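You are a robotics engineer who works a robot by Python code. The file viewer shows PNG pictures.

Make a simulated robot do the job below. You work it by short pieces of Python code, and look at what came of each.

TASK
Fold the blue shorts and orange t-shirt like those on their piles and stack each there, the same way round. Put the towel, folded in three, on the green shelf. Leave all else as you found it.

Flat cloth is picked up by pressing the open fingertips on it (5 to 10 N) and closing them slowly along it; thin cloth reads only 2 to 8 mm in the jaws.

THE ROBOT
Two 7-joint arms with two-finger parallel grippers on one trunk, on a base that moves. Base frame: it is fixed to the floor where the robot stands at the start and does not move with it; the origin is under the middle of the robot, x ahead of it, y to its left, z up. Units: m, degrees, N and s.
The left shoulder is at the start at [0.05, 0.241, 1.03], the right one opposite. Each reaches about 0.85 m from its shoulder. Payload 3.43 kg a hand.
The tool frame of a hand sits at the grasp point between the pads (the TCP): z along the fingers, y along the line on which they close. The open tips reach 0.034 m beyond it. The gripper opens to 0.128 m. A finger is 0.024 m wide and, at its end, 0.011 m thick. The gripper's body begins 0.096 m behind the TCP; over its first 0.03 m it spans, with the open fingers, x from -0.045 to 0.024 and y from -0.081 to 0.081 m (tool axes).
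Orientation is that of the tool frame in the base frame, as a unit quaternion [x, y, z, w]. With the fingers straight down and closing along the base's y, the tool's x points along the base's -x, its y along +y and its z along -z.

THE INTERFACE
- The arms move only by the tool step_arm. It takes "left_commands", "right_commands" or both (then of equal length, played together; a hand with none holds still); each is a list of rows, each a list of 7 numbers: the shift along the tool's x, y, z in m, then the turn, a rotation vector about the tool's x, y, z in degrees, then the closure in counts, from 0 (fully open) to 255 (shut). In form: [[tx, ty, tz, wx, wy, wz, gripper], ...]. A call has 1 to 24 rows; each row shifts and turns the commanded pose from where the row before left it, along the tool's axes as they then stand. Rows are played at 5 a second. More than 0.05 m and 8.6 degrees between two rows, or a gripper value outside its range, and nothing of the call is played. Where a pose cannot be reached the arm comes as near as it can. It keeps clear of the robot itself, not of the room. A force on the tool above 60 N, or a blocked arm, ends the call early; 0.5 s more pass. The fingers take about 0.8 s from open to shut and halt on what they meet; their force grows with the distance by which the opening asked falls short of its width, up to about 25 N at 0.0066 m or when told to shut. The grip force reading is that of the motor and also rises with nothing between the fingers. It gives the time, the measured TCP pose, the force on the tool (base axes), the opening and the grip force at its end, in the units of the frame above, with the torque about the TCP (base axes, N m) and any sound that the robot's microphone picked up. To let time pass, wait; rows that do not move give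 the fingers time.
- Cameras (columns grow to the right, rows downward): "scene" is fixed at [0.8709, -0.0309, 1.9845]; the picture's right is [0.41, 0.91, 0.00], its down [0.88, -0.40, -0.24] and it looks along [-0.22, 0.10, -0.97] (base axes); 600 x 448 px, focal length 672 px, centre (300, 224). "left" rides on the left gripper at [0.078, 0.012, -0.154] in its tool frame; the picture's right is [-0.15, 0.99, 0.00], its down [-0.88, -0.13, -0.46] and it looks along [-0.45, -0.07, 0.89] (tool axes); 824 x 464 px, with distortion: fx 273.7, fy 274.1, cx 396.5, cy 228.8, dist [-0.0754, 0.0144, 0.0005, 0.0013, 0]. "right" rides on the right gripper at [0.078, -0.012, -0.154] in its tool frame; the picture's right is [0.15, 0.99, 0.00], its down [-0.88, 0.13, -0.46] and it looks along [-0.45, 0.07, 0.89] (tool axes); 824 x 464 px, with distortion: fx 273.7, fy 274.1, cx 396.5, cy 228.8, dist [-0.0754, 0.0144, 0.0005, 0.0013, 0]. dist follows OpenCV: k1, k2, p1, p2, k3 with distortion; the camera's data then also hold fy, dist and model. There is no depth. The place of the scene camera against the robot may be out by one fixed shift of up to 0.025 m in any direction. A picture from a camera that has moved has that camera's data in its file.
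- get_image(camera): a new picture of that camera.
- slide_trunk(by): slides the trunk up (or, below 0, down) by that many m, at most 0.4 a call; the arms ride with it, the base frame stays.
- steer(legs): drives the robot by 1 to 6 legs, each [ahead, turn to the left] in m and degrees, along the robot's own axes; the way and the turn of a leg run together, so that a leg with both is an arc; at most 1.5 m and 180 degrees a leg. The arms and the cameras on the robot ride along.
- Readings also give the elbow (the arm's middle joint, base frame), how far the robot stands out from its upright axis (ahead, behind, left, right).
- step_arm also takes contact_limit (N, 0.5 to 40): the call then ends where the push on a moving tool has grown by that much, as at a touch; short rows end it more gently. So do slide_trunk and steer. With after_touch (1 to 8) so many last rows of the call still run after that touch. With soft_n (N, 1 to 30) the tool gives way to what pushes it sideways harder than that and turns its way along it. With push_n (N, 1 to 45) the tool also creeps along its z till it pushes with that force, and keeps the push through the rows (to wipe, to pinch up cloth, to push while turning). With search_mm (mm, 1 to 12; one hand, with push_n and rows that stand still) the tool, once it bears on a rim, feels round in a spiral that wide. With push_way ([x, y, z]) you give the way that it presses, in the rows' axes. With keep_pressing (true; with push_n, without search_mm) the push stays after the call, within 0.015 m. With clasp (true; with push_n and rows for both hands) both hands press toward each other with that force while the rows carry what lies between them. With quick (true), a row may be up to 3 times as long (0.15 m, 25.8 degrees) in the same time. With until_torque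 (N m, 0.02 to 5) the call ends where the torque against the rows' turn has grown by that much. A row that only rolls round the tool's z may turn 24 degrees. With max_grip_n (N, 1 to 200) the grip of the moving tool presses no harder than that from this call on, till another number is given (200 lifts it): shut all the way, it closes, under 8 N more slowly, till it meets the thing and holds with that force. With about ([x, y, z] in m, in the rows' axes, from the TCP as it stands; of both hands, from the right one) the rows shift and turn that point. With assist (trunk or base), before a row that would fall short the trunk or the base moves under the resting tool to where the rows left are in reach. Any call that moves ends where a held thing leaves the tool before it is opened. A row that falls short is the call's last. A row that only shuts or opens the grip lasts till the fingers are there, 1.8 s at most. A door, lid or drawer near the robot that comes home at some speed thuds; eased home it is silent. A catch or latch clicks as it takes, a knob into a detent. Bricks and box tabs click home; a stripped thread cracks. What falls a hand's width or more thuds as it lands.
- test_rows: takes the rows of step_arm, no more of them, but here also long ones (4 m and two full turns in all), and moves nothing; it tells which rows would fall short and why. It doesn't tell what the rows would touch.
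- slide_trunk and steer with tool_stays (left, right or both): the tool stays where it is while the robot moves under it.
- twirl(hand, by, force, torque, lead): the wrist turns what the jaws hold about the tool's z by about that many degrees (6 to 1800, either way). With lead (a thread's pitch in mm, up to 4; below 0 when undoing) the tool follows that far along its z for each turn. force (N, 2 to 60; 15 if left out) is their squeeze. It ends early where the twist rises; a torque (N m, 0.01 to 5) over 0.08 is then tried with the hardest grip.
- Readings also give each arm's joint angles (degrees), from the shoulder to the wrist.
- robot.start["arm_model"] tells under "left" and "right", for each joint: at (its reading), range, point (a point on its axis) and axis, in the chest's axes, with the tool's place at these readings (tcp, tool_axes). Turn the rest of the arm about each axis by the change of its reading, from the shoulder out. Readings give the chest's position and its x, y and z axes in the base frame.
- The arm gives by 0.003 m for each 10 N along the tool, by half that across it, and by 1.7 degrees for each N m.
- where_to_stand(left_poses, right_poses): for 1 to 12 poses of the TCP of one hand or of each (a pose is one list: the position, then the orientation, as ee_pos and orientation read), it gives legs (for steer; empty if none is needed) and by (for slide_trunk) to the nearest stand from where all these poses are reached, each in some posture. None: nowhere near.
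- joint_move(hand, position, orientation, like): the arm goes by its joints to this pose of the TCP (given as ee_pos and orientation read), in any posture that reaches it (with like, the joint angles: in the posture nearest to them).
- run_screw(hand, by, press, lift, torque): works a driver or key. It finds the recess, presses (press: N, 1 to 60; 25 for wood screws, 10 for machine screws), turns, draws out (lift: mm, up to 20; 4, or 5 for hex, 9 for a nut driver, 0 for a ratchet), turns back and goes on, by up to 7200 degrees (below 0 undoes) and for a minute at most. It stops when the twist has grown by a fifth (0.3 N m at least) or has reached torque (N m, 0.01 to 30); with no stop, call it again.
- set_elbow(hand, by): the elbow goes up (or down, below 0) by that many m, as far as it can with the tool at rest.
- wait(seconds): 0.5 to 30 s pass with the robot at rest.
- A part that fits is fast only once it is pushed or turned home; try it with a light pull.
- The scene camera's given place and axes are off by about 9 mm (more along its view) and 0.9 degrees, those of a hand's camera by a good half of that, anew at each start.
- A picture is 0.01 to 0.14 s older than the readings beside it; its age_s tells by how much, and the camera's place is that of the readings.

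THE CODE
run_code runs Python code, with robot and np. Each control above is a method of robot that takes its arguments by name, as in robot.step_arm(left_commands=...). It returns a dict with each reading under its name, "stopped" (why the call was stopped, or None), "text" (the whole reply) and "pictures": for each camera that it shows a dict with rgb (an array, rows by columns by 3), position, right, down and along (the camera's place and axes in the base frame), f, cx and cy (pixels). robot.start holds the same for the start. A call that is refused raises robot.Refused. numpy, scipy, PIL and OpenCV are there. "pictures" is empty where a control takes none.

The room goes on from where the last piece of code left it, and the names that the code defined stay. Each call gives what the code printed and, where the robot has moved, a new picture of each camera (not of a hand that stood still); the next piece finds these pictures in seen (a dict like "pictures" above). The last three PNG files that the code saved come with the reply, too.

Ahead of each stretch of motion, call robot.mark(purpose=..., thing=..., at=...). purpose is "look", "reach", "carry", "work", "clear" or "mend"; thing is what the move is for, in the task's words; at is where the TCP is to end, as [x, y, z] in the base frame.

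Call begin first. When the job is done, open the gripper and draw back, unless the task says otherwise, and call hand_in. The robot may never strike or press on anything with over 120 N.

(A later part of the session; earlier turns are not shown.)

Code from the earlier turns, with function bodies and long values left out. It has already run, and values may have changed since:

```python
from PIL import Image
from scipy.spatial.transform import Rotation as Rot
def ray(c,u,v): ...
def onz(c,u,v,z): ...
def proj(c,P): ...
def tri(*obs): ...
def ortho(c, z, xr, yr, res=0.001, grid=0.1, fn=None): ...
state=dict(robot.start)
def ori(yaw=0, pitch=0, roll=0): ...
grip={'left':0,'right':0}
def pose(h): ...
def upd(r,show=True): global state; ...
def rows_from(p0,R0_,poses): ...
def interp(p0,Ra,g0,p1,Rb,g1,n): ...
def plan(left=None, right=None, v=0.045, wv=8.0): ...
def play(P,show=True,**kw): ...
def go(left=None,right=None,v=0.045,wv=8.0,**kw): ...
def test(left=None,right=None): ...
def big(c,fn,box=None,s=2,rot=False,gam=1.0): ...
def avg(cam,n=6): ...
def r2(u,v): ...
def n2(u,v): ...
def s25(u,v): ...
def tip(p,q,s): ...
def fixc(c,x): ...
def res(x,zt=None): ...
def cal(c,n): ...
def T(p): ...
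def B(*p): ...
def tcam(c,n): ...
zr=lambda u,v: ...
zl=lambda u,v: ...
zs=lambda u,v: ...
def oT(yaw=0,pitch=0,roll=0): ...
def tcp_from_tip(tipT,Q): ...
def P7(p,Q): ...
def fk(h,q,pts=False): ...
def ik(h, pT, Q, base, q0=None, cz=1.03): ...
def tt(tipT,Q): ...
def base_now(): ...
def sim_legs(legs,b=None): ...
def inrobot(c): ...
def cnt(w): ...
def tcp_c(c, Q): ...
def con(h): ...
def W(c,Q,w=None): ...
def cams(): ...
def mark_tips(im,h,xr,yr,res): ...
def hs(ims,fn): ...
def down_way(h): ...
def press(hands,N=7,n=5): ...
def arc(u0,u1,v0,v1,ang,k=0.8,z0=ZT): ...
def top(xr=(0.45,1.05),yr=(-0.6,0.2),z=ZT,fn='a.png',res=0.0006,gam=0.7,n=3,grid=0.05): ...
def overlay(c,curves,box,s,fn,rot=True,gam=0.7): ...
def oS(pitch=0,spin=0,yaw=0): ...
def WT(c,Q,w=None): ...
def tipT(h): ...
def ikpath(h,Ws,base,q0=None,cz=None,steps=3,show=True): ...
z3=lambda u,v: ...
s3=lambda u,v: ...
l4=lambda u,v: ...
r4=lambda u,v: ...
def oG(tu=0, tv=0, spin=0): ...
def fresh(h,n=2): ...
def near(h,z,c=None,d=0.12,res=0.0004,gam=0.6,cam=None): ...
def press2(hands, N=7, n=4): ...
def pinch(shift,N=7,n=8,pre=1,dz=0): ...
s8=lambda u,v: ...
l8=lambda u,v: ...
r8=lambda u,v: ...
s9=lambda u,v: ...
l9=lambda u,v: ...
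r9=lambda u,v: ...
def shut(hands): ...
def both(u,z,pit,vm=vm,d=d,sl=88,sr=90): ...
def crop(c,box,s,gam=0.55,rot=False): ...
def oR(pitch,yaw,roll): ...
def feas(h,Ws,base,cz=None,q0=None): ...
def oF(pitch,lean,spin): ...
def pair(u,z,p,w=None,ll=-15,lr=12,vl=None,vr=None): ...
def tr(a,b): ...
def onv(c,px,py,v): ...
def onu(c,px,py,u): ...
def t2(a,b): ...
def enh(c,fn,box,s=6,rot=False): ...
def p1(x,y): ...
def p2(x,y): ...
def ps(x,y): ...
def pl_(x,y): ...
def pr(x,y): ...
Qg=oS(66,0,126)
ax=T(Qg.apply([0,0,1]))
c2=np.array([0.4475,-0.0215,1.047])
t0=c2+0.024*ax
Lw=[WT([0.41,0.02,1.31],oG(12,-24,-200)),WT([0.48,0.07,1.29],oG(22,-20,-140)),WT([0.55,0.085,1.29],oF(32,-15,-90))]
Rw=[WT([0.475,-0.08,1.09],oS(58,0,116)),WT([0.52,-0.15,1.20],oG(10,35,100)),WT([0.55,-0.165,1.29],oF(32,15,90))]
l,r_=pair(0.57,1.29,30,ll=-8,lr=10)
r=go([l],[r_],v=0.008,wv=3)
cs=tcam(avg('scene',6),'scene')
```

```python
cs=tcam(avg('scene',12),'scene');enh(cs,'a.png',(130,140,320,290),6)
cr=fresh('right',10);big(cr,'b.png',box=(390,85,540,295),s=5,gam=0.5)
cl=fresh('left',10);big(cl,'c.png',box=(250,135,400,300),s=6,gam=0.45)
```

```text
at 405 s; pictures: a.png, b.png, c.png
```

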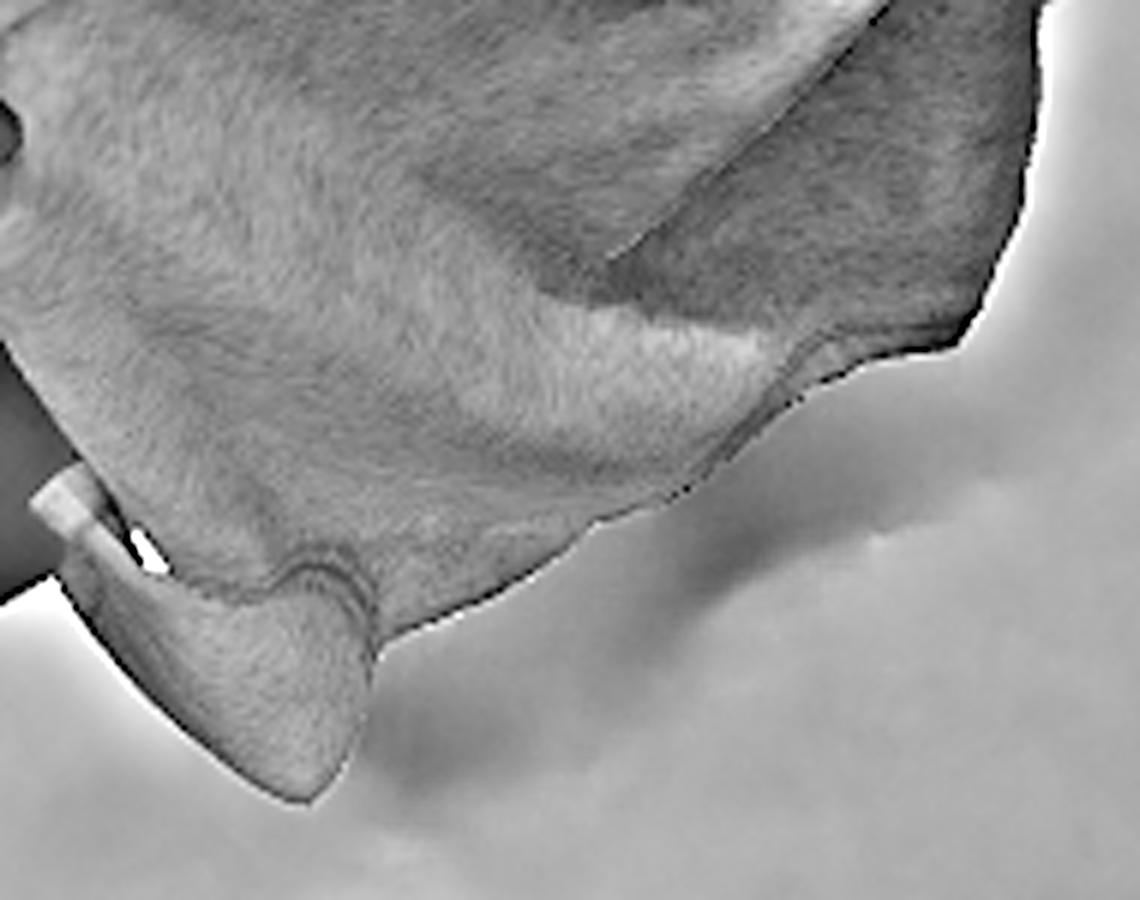

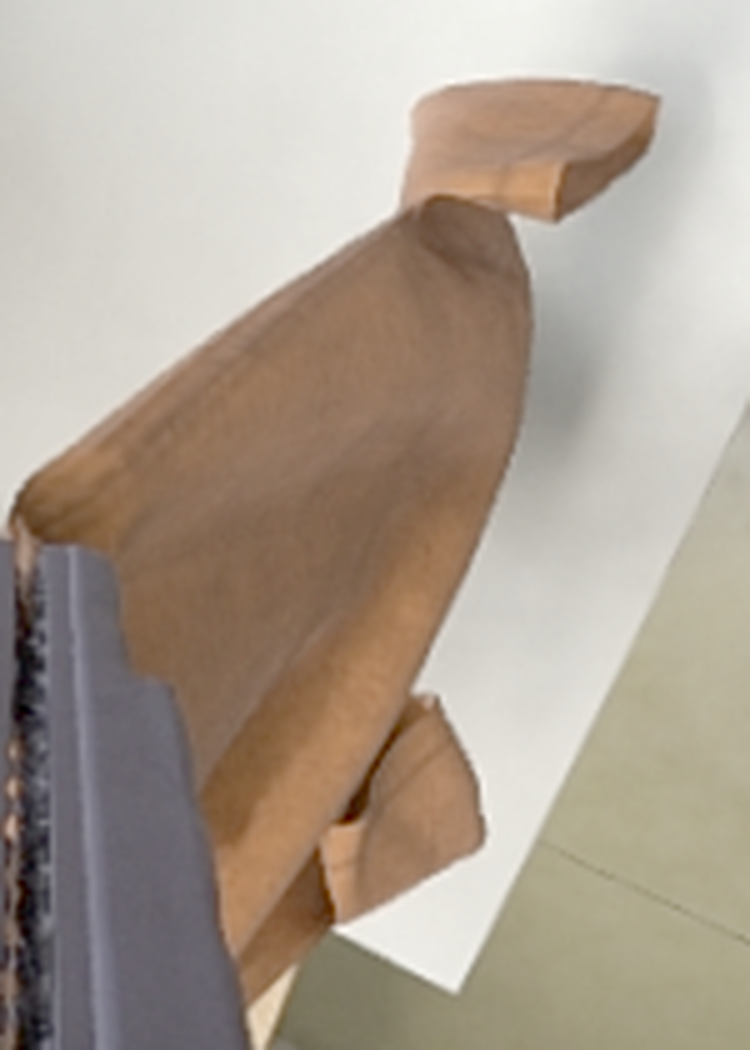

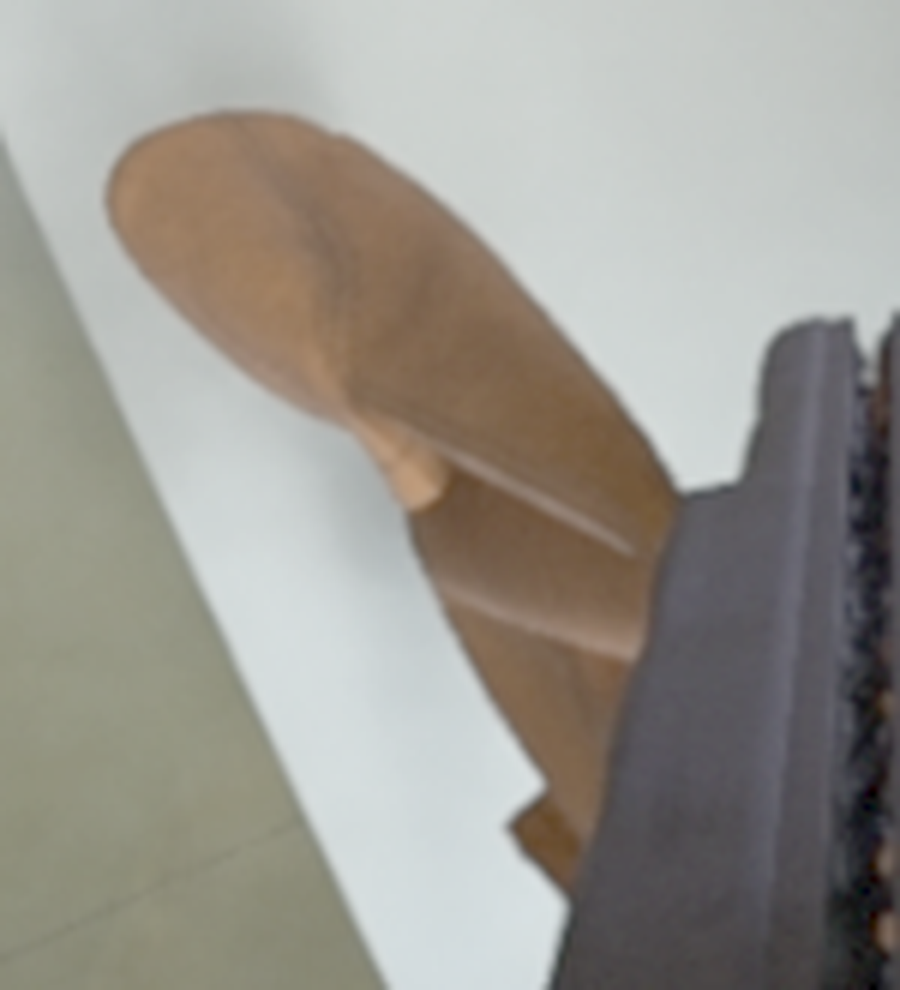

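```python
def hem(u,z,p,vc,d=0.272,w=None,ll=-8,lr=10): return pair(u,z,p,w,ll=ll,lr=lr,vl=vc+d/2,vr=vc-d/2)
P=[hem(0.875,1.225,72,-0.17),hem(0.86,1.185,72,-0.16),hem(0.74,1.085,60,-0.115),hem(0.62,0.965,52,-0.11)]
P2=[hem(0.52,0.85,52,-0.11),hem(0.455,0.785,58,-0.11)]
r=test([p[0] for p in P+P2],[p[1] for p in P+P2])
if 'every row is in reach' in r['text']:
    robot.mark(purpose='work',thing='orange t-shirt: lay flat, back up',at=list(map(float,B(0.43,-0.11,0.80))))
    r=go([p[0] for p in P],[p[1] for p in P],v=[0.025,0.012,0.02,0.02],wv=6)
    top((0.45,1.05),(-0.5,0.25),z=0.77,fn='a.png',res=0.0007)
```

```text
every row is in reach
t 412.5 stopped None
  left [0.5848, 0.1028, 0.9852] [0.618, 0.65, 0.287, 0.335] F [-0.7, -1.3, -0.6] w 0.0027 gf 24.8
  right [0.619, -0.1767, 0.9851] [0.698, -0.564, 0.226, -0.379] F [-0.5, -2.0, 0.6] w 0.0027 gf 25.1
at 413 s; pictures: scene, right, left, a.png
```

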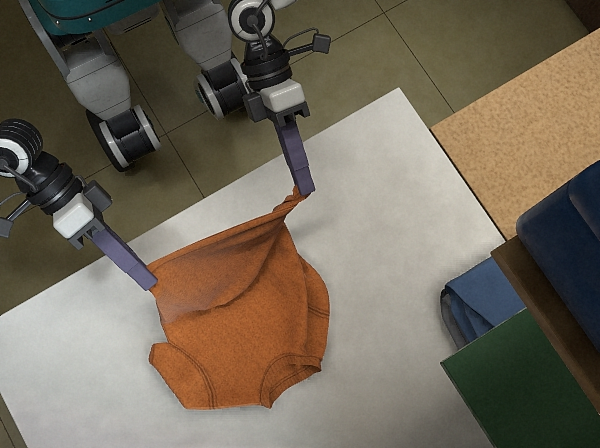

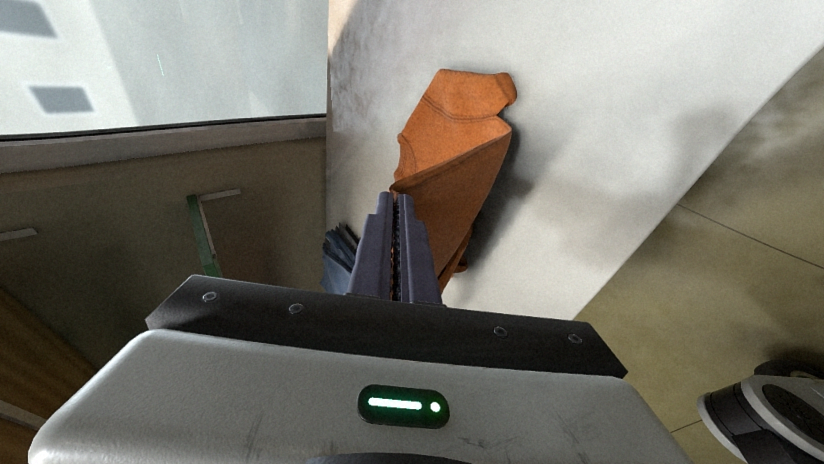

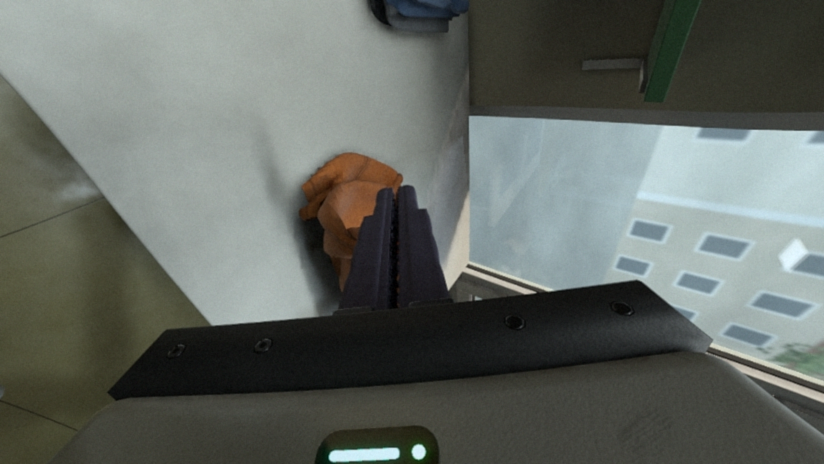

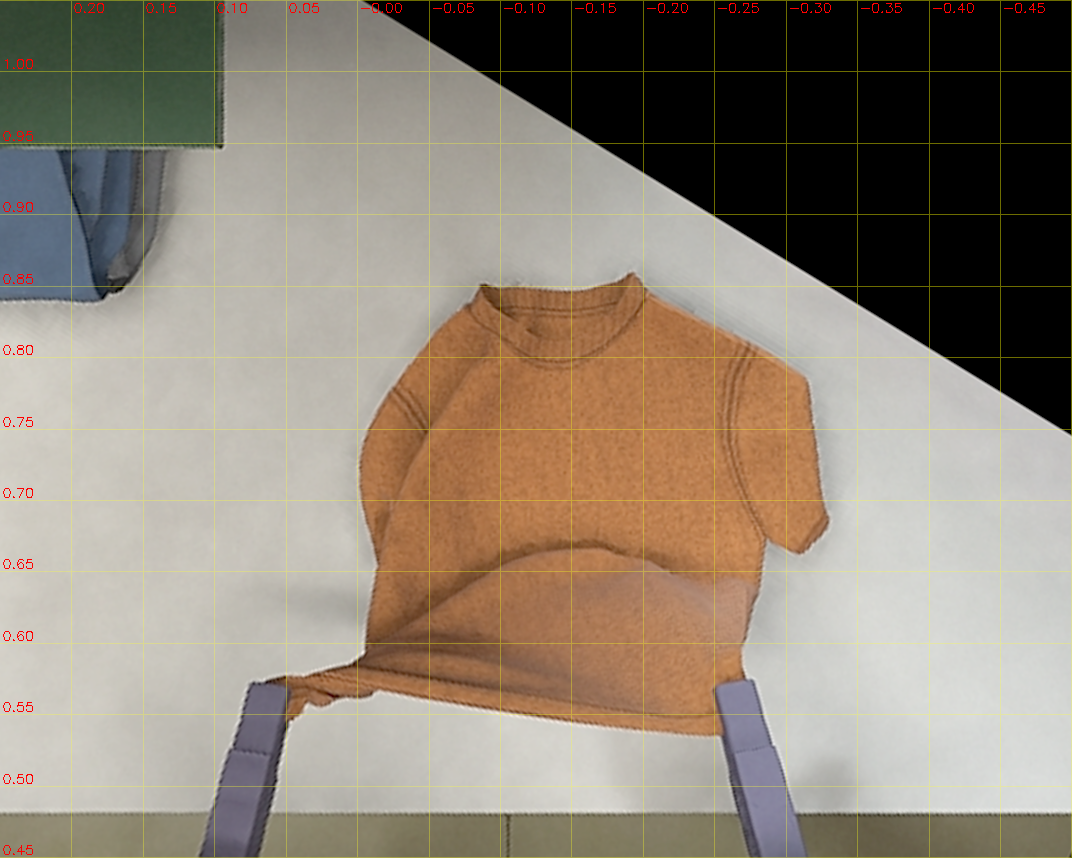

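```python
l1,r1=hem(0.52,0.855,52,-0.11);l2=WT([0.43,0.018,0.80],oF(56,-8,-90));r2=WT([0.455,-0.246,0.80],oF(56,10,90))
l3=WT([0.428,0.02,0.80],oF(56,-8,-90),0.035);l4=WT([0.395,0.045,0.815],oF(56,-8,-90),0.07)
r=test([l1,l2,l3,l4],[r1,r2,r2,r2])
if 'every row is in reach' in r['text']:
    robot.mark(purpose='mend',thing='orange t-shirt: twisted hem corner',at=list(map(float,l2[0])))
    r=go([l1,l2],[r1,r2],v=0.025,wv=6)
    r=go([l3,l4],None,v=[0.001,0.012])
    top((0.3,0.95),(-0.45,0.2),z=0.77,fn='a.png',res=0.0007)
    cl=fresh('left',3);big(cl,'b.png',box=(240,40,560,320),s=3,gam=0.55)
```

```text
left hand would fall short: row 3, 4 (row 3: the arm would meet the robot's body; short by 0.003 m and 0.0 degrees; no clear posture reaches the last pose from here; it does with the base -0.1 m ahead and 0.0 to the left; it does with the tool turned by [0.0, 30.0, -2.0] degrees about the base axes; with assist the robot looks for a place from which the rows are in reach)
at 413 s; pictures: scene
```

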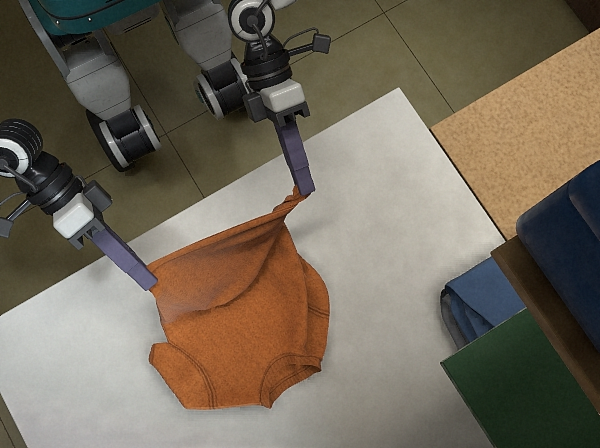

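```python
Ql=oF(42,-28,-90)
l1=WT([0.52,0.024,0.855],oF(46,-18,-90));l2=WT([0.43,0.018,0.80],Ql);r2=WT([0.455,-0.246,0.80],oF(50,10,90))
l3=WT([0.429,0.02,0.801],Ql,0.035);l4=WT([0.405,0.05,0.825],Ql,0.07)
r=test([l1,l2,l3,l4],[r1,r2,r2,r2])
if 'every row is in reach' in r['text']:
    robot.mark(purpose='mend',thing='orange t-shirt: twisted hem corner',at=list(map(float,l2[0])))
    r=go([l1,l2],[r1,r2],v=0.025,wv=6)
    r=go([l3,l4],None,v=[0.001,0.012])
    top((0.3,0.95),(-0.45,0.2),z=0.77,fn='a.png',res=0.0007)
    cl=fresh('left',3);big(cl,'b.png',box=(240,40,560,320),s=3,gam=0.55)
```

```text
left hand would fall short: row 4 (row 4: joint 4 at its end (1 is at the shoulder); short by 0.034 m and 0.0 degrees; the last pose is in reach with the trunk moved by 0.05 m; with assist the robot looks for a place from which the rows are in reach)
at 413 s; pictures: scene
```

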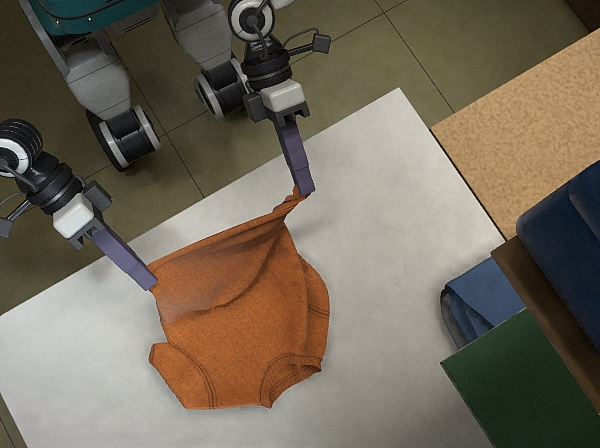

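```python
l2=WT([0.432,0.018,0.79],Ql);l3=WT([0.431,0.02,0.79],Ql,0.035);l4=WT([0.425,0.06,0.785],Ql,0.07)
r=test([l1,l2,l3,l4],[r1,r2,r2,r2])
if 'every row is in reach' in r['text']:
    robot.mark(purpose='mend',thing='orange t-shirt: twisted hem corner',at=list(map(float,l2[0])))
    r=go([l1,l2],[r1,r2],v=0.025,wv=6)
    r=go([l3,l4],None,v=[0.001,0.012])
    top((0.3,0.95),(-0.45,0.2),z=0.77,fn='a.png',res=0.0007)
    cl=fresh('left',3);big(cl,'b.png',box=(240,40,560,320),s=3,gam=0.55)
```

```text
every row is in reach
t 415.9 stopped None
  left [0.4044, 0.0831, 0.8129] [0.665, 0.62, 0.109, 0.402] F [-0.4, -0.4, -0.7] w 0.0027 gf 25.1
  right [0.4576, -0.1967, 0.8212] [0.7, -0.57, 0.223, -0.367] F [-2.9, -1.9, 0.3] w 0.0027 gf 24.4
t 418.0 stopped None
  left [0.3918, 0.1258, 0.8071] [0.664, 0.623, 0.11, 0.399] F [-0.4, 0.2, 0.3] w 0.07 gf 0.1
  right [0.4578, -0.1973, 0.8215] [0.7, -0.57, 0.223, -0.367] F [-3.6, -3.0, -0.4] w 0.0027 gf 25.0
at 419 s; pictures: scene, right, left, a.png, b.png
```

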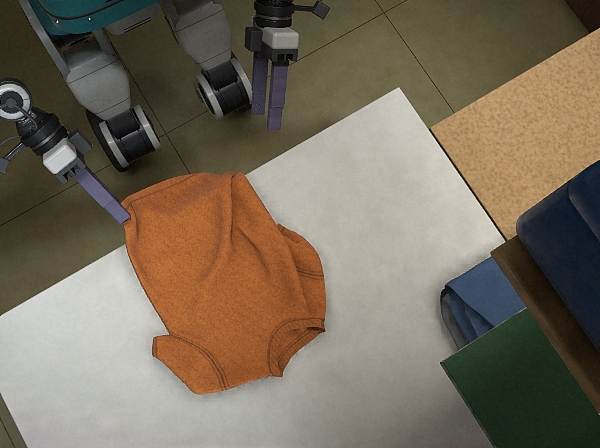

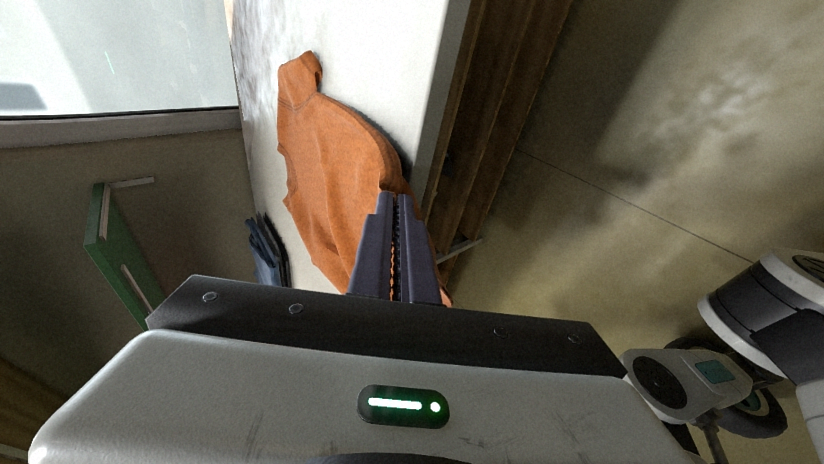

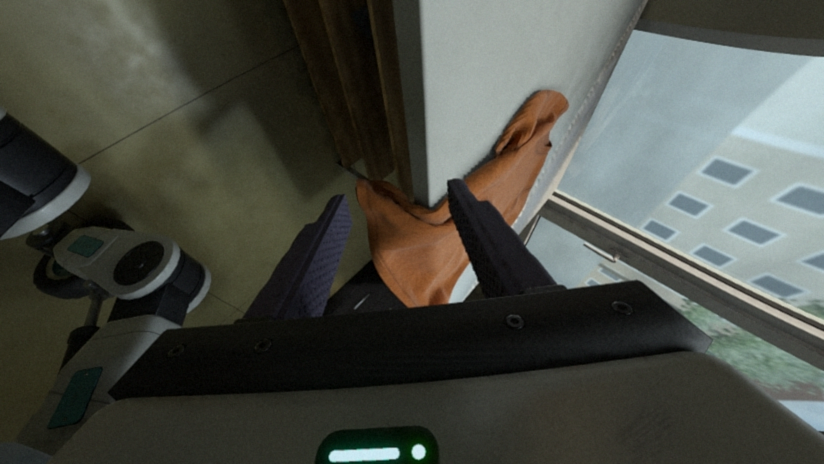

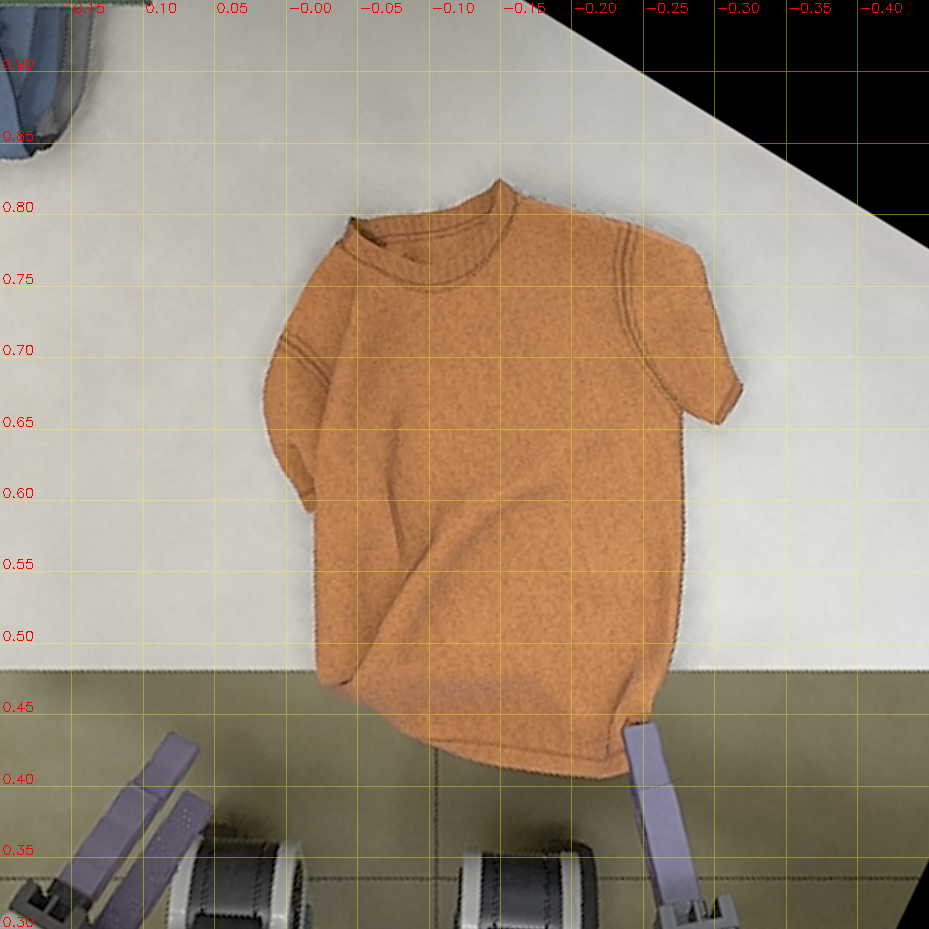

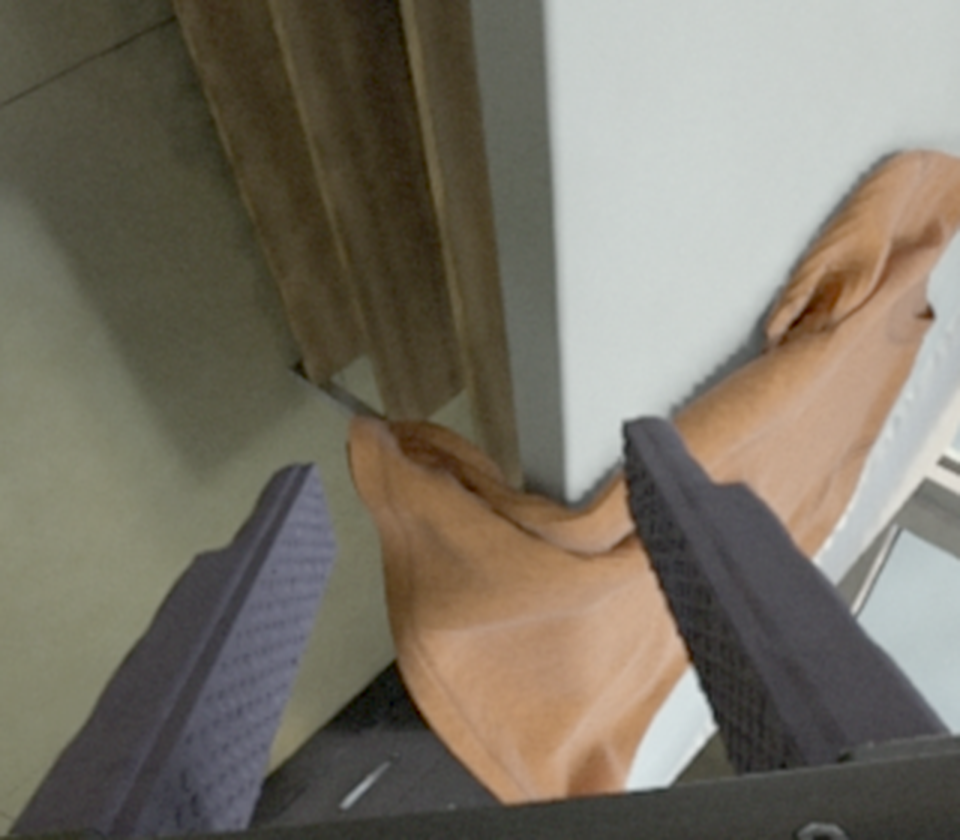

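```python
c_a=fresh('left',4)
o,d=ray(c_a,240+352/3,40+425/3)
for u in(0.45,0.465,0.48): print((o+d*(u-o[0])/d[0]).round(3))
cr=fresh('right',4);big(cr,'b.png',box=(380,160,480,320),s=5,gam=0.55)
Qg=oS(62,0,-58)
l5=WT([0.43,0.045,0.735],Qg,0.05)
r=test([l5])
if 'every row is in reach' in r['text']:
    r=go([l5],None,v=0.02)
    cl=fresh('left',4);big(cl,'a.png',box=(240,40,560,320),s=3.5,gam=0.5,rot=True)
```

```text
[0.45  0.001 0.681]
[ 0.465 -0.03   0.652]
[ 0.48  -0.06   0.623]
every row is in reach
t 420.4 stopped None
  left [0.4025, 0.1207, 0.7501] [0.37, 0.774, -0.222, 0.464] F [-0.9, 0.6, -0.3] w 0.05 gf 0.0
  right [0.4578, -0.1973, 0.8216] [0.7, -0.57, 0.223, -0.367] F [-3.2, -3.2, -0.5] w 0.0027 gf 25.2
at 420 s; pictures: scene, left, b.png, a.png
```

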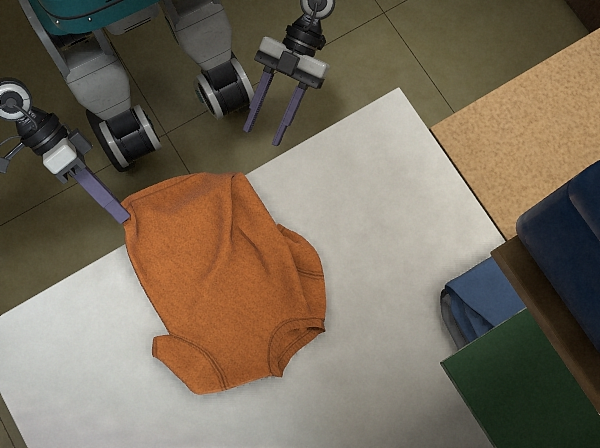

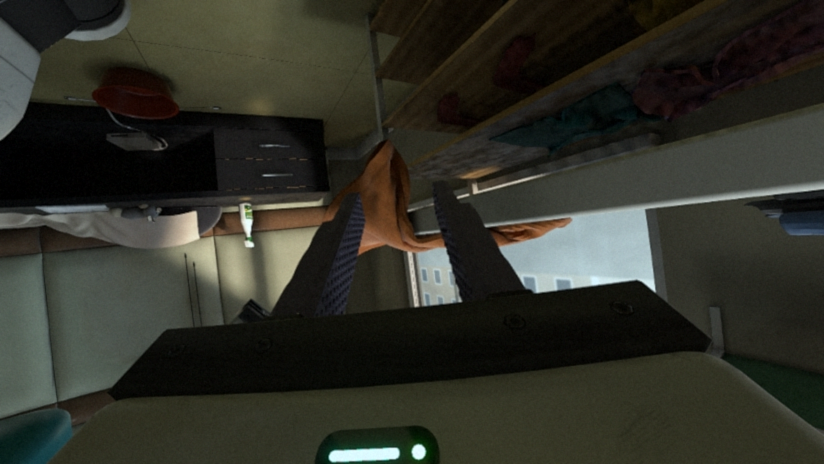

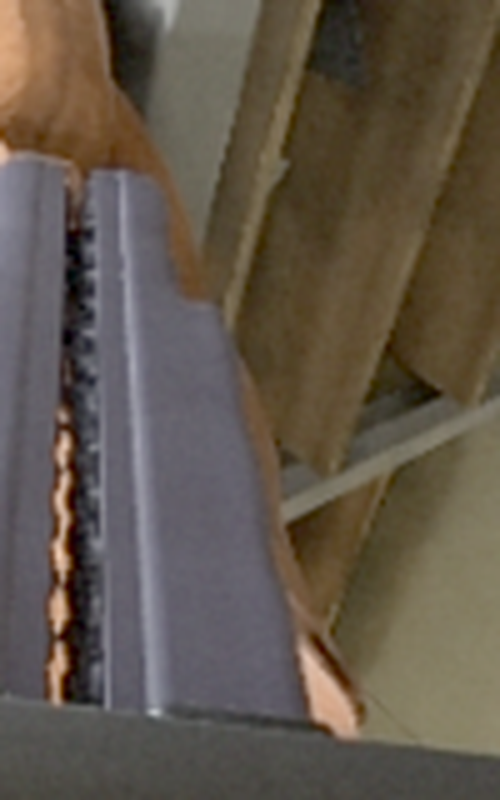

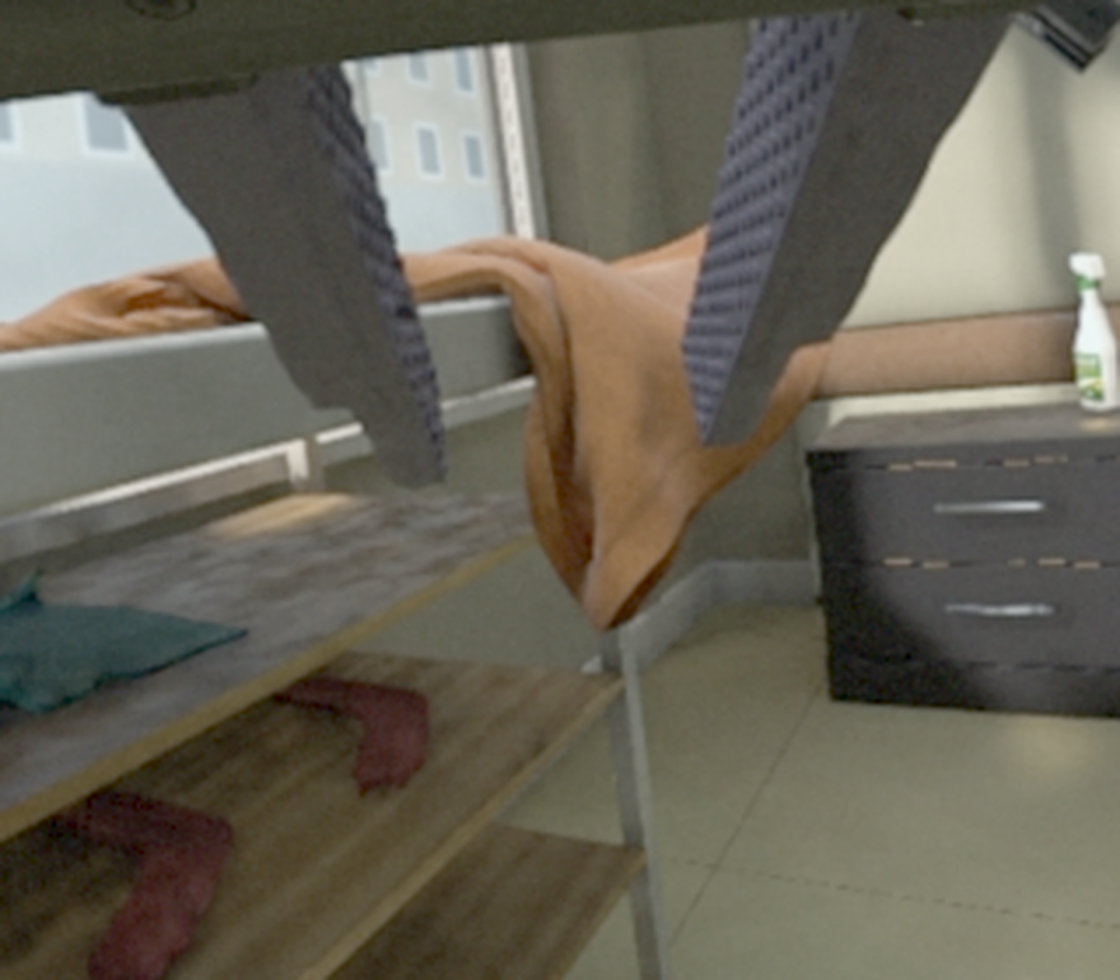

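```python
def pa(x,y): return (c_a,240+x/3,40+y/3)
def pb(x,y): return (cl,560-x/3.5,320-y/3.5)
print('tip',tri(pa(354,420),pb(607,628)))
print('stitch at fold',tri(pa(388,430),pb(592,565)))
print('hem knee',tri(pa(400,650),pb(700,500)))
print('top fold',tri(pa(600,555),pb(545,275)))
print('back roll',tri(pa(470,450),pb(528,440)))
print('table edge',onz(cl,560-500/3.5,320-297/3.5,0.762), cl['position'])
print('shelf end',tri(pa(292,370),pb(660,975)))
for z in (0.55,0.6,0.65): print(onz(cl,560-520/3.5,320-545/3.5,z),onz(cl,560-10/3.5,320-820/3.5,z))
big(cl,'a.png',box=(350,125,430,260),s=8,gam=0.45,rot=True)
```

```text
tip (array([ 0.4627, -0.0225,  0.6577]), [0.0011, 0.0011])
stitch at fold (array([ 0.4646, -0.0191,  0.6773]), [0.0023, 0.0023])
hem knee (array([ 0.4476, -0.1252,  0.6814]), [0.0218, 0.0218])
top fold (array([ 0.4921, -0.0608,  0.7626]), [0.0033, 0.0033])
back roll (array([ 0.4751, -0.0128,  0.7154]), [0.0011, 0.0011])
table edge [ 0.69618891 -0.36372995  0.762     ] [0.33266013 0.21813823 0.75316453]
shelf end (array([ 0.5662, -0.2228,  0.3809]), [0.0027, 0.0027])
[ 0.77648288 -0.47253085  0.55      ] [ 0.77884303 -0.01684058  0.55      ]
[ 0.66725546 -0.30255307  0.6       ] [0.66903476 0.0409891  0.6       ]
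[ 0.55802803 -0.1325753   0.65      ] [0.55922649 0.09881879 0.65      ]
at 420 s; pictures: a.png
```

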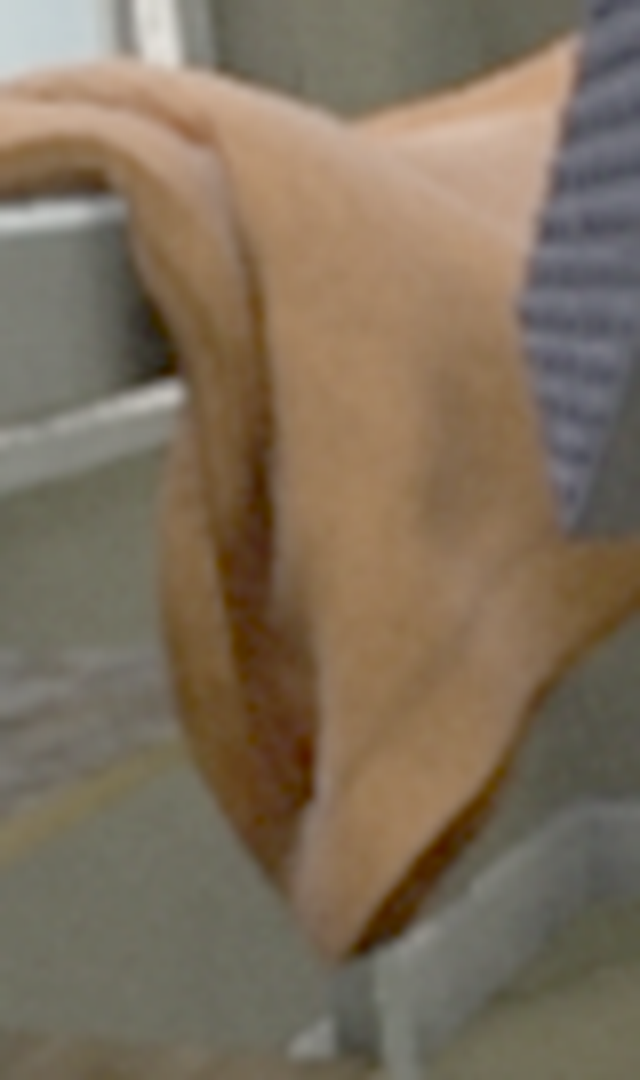

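```python
print(state["left joints allow a turn about the tool's z of"],state['left_joint angles'],state['chest position'])
def oY(pitch,yaw,roll): return oS(pitch,0,yaw)*Rot.from_euler('z',roll,degrees=True)
b=base_now()
tg=np.array([0.468,-0.036,0.674])
Ws=[pose('left'),WT([0.41,0.06,0.71],oY(75,-58,80)),WT([0.42,0.03,0.675],oY(88,-60,165)),WT(tg,oY(88,-60,165)),WT([0.42,-0.02,0.72],oY(80,-60,130)),WT([0.43,0.0,0.83],oY(70,-60,80)),WT([0.52,0.02,1.0],oY(65,-62,30)),WT([0.56,0.02,1.22],oY(65,-65,0))]
q=ikpath('left',Ws,b,steps=5)
r=test(Ws[1:])
```

```text
[310.0, -240.0] [29.3, 67.4, -80.2, 119.3, -33.9, -5.7, 80.9] [0.0362, -0.0325, 1.1289]
left [0.414 0.07  0.75 ] [ 28.  68. -78. 119. -35.  -5.  81.] 0.0 0.0 [0.18 0.47 1.01] [0.3  0.25 0.86]
left [0.393 0.088 0.719] [-25.  39. -15. 106. -58.  31.  -4.] 0.0 0.0 [0.02 0.39 0.9 ] [0.27 0.28 0.78]
left [0.403 0.059 0.676] [ -18.   13.   -2.   81.  -63.   60. -105.] 0.0 0.0 [0.03 0.27 0.84] [0.29 0.26 0.68]
left [ 0.451 -0.007  0.675] [  -9.    7.   -7.   76.  -68.   54. -103.] 0.0 0.0 [0.07 0.24 0.82] [0.33 0.2  0.68]
left [0.403 0.009 0.726] [-21.  20. -13. 103. -77.  39. -47.] 0.0 0.0 [0.01 0.3  0.85] [0.29 0.21 0.77]
left [0.414 0.028 0.842] [ -18.   27.   -6.  130. -111.   49.   54.] 0.0 0.0 [0.03 0.34 0.86] [0.3  0.22 0.92]
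left [0.506 0.047 1.014] [  24.   25.   -2.  126. -109.   83.  132.] 0.0 0.0 [0.24 0.32 0.88] [0.41 0.24 1.11]
left [0.547 0.048 1.234] [  69.    9.    4.  100. -112.  112.  169.] 3.8 0.7 [0.39 0.23 1.04] [0.46 0.24 1.33]
every row is in reach
at 420 s; pictures: scene
```

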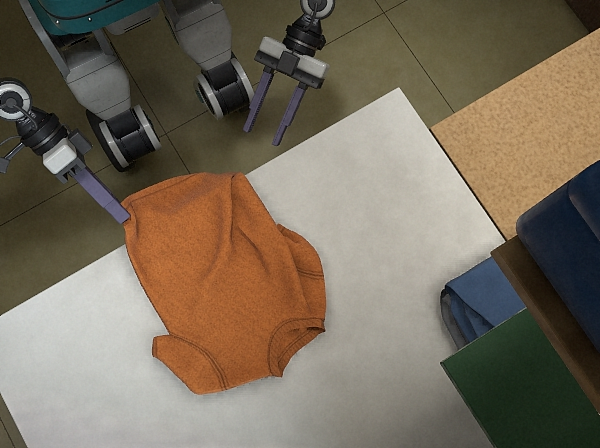

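```python
Qs=oF(18,-8,-90)
Lw=[WT([0.43,0.055,0.79],oF(42,-28,-90),0.03),WT([0.495,-0.03,0.815],Qs,0.012),WT([0.503,-0.036,0.778],Qs,0.012)]
r=test(Lw+[WT([0.575,-0.03,0.765],Qs)])
if 'every row is in reach' in r['text']:
    robot.mark(purpose='mend',thing='orange t-shirt: bring the hem corner up',at=list(map(float,B(0.565,-0.03,0.80))))
    r=go(Lw,None,v=[0.03,0.03,0.015])
    print(state['left_joint angles'])
    d=pose('left')[1].inv().apply(B(0.0115,0.0008,0))
    g=int(grip['left'])
    rows=[[0,0,0,0,0,0,g]]*3+[[*map(float,d),0,0,0,g]]*6
    r=upd(robot.step_arm(left_commands=rows,push_n=4,push_way=down_way('left')))
    print(tipT('left'))
    top((0.35,0.85),(-0.35,0.15),z=0.77,fn='a.png',res=0.0006)
```

```text
every row is in reach
t 423.8 stopped None
  left [0.4925, 0.0286, 0.8109] [0.66, 0.731, 0.072, 0.157] F [-0.2, 0.3, -2.0] w 0.0122 gf 0.2
  right [0.4577, -0.1973, 0.8211] [0.7, -0.57, 0.223, -0.367] F [-0.6, -3.5, 0.7] w 0.0027 gf 24.9
[94.8, 20.8, -113.5, 107.4, 67.0, -60.8, 7.0]
t 426.0 stopped None
  left [0.5606, 0.042, 0.8009] [0.66, 0.731, 0.071, 0.157] F [-0.9, -0.7, 3.4] w 0.0119 gf 0.1
  right [0.4574, -0.1972, 0.8216] [0.7, -0.57, 0.223, -0.367] F [-0.4, -3.3, 0.6] w 0.0027 gf 25.2
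[ 0.572  -0.0319  0.7689]
at 426 s; pictures: scene, left, a.png
```

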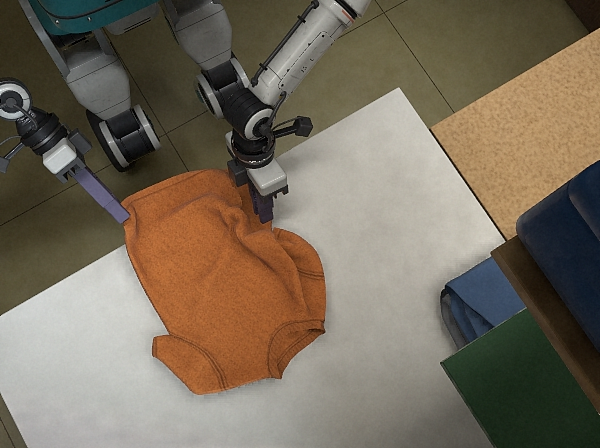

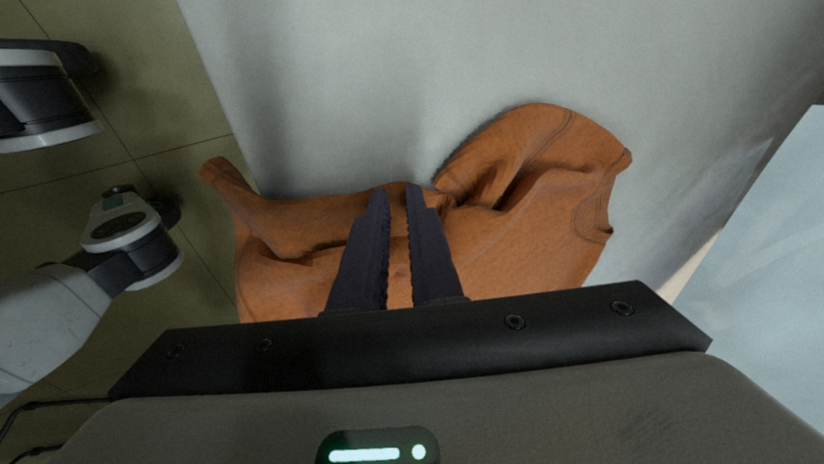

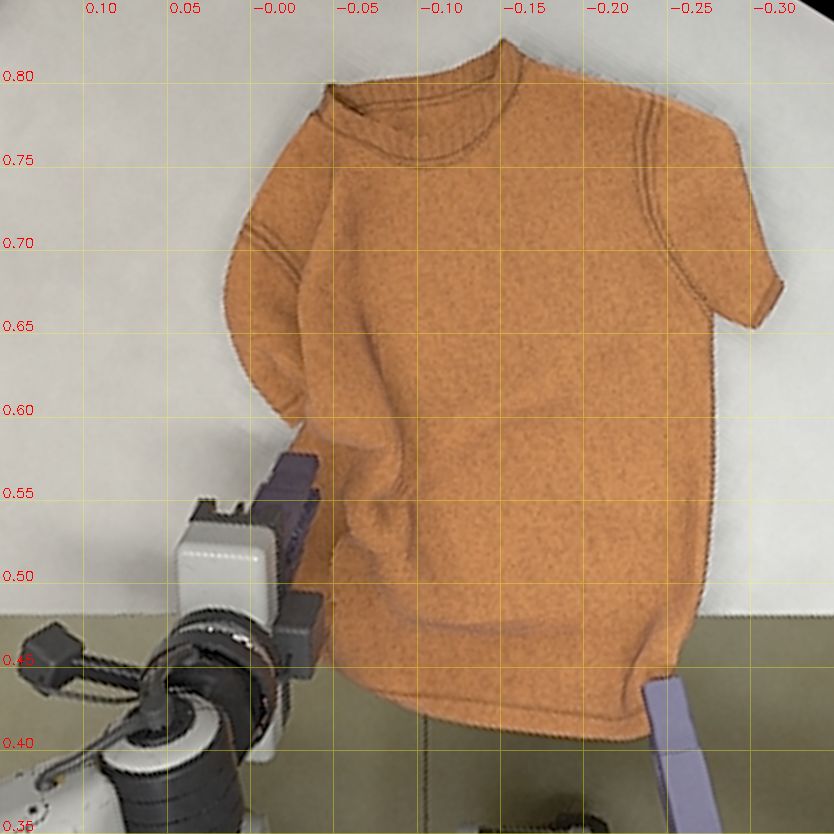

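```python
c_a=fresh('left',4)
Lw=[WT([0.565,-0.025,0.81],Qs,0.03),WT([0.47,0.03,0.825],oF(38,-22,-90),0.06),WT([0.428,0.045,0.785],oF(46,-30,-90),0.07)]
r=test(Lw)
if 'every row is in reach' in r['text']:
    robot.mark(purpose='reach',thing='orange t-shirt: left hem corner',at=list(map(float,B(0.44,0.0,0.77))))
    r=go(Lw,None,v=0.03)
    cl=fresh('left',4);cs=tcam(avg('scene',4),'scene')
    big(c_a,'a.png',box=(170,130,310,290),s=5,gam=0.5);big(cl,'b.png',box=(330,150,490,310),s=5,gam=0.5);big(cs,'c.png',box=(200,140,280,240),s=8,gam=0.55)
    hs([np.array(Image.open(f)) for f in('a.png','b.png','c.png')],'a.png')
```

```text
every row is in reach
t 429.2 stopped None
  left [0.3957, 0.1123, 0.803] [0.667, 0.599, 0.127, 0.426] F [-1.6, 0.7, -1.4] w 0.0697 gf 0.1
  right [0.4578, -0.1973, 0.8212] [0.7, -0.57, 0.223, -0.367] F [-0.1, -4.1, 0.2] w 0.0027 gf 24.5
at 429 s; pictures: scene, left, b.png, c.png
```

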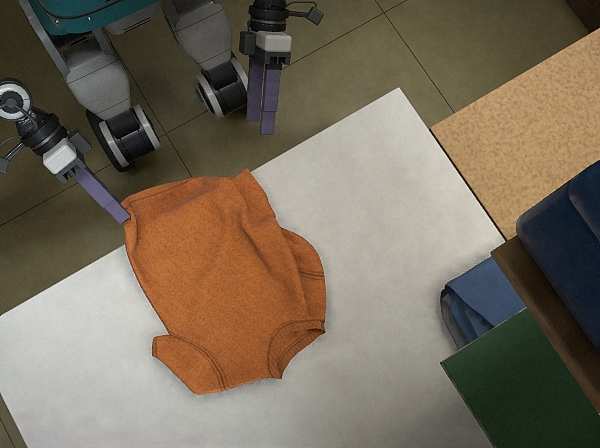

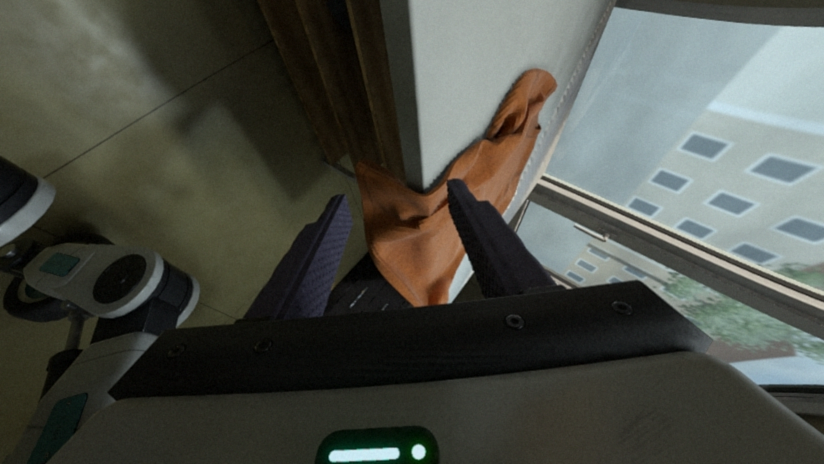

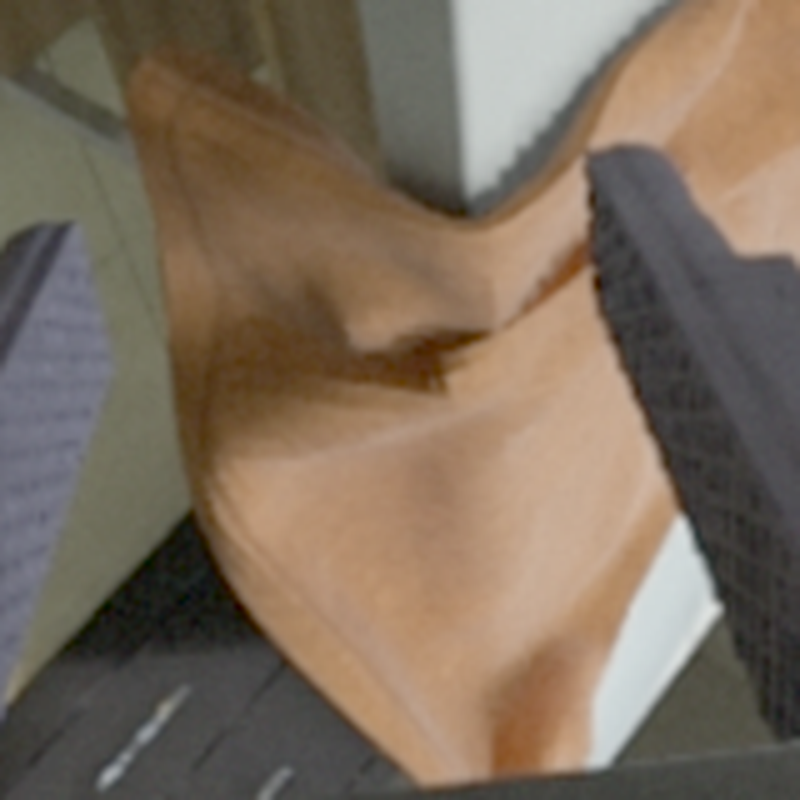

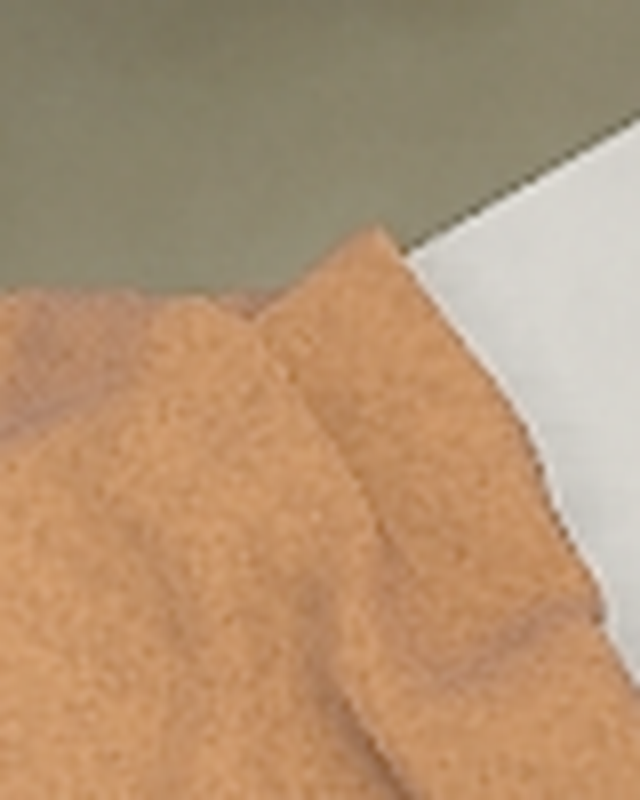

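```python
Qs=oF(18,-8,-90)
Lw=[WT([0.46,0.01,0.82],oF(30,-15,-90),0.012),WT([0.497,-0.012,0.80],Qs,0.012),WT([0.499,-0.012,0.775],Qs,0.012)]
Rw=[WT([0.48,-0.243,0.795],oF(48,10,90)),WT([0.505,-0.24,0.785],oF(45,10,90)),WT([0.505,-0.24,0.785],oF(45,10,90))]
r=test(Lw,Rw)
if 'every row is in reach' in r['text']:
    robot.mark(purpose='mend',thing='orange t-shirt: bring the hem corner up',at=list(map(float,B(0.59,0.01,0.80))))
    r=go(Lw,Rw,v=[0.025,0.02,0.015])
    d=pose('left')[1].inv().apply(B(0.0125,0.0035,0))
    g=int(grip['left'])
    rows=[[0,0,0,0,0,0,g]]*3+[[*map(float,d),0,0,0,g]]*7
    r=upd(robot.step_arm(left_commands=rows,push_n=4,push_way=down_way('left')))
    print(tipT('left'))
    cl=fresh('left',3);big(cl,'a.png',box=(120,60,560,320),s=2.6,gam=0.55)
```

```text
every row is in reach
t 431.3 stopped None
  left [0.4854, 0.052, 0.8076] [0.661, 0.731, 0.072, 0.156] F [-1.2, -0.1, -1.2] w 0.0119 gf 0.0
  right [0.508, -0.1848, 0.8088] [0.712, -0.584, 0.19, -0.342] F [-1.6, -1.9, -0.7] w 0.0027 gf 25.1
t 433.8 stopped None
  left [0.5699, 0.0868, 0.7989] [0.661, 0.73, 0.07, 0.158] F [-1.0, -0.9, 4.3] w 0.0119 gf 0.1
  right [0.5077, -0.1848, 0.8092] [0.712, -0.584, 0.19, -0.342] F [-1.5, -1.9, -0.8] w 0.0027 gf 25.8
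[0.5867 0.0113 0.7669]
at 434 s; pictures: scene, right, left, a.png
```

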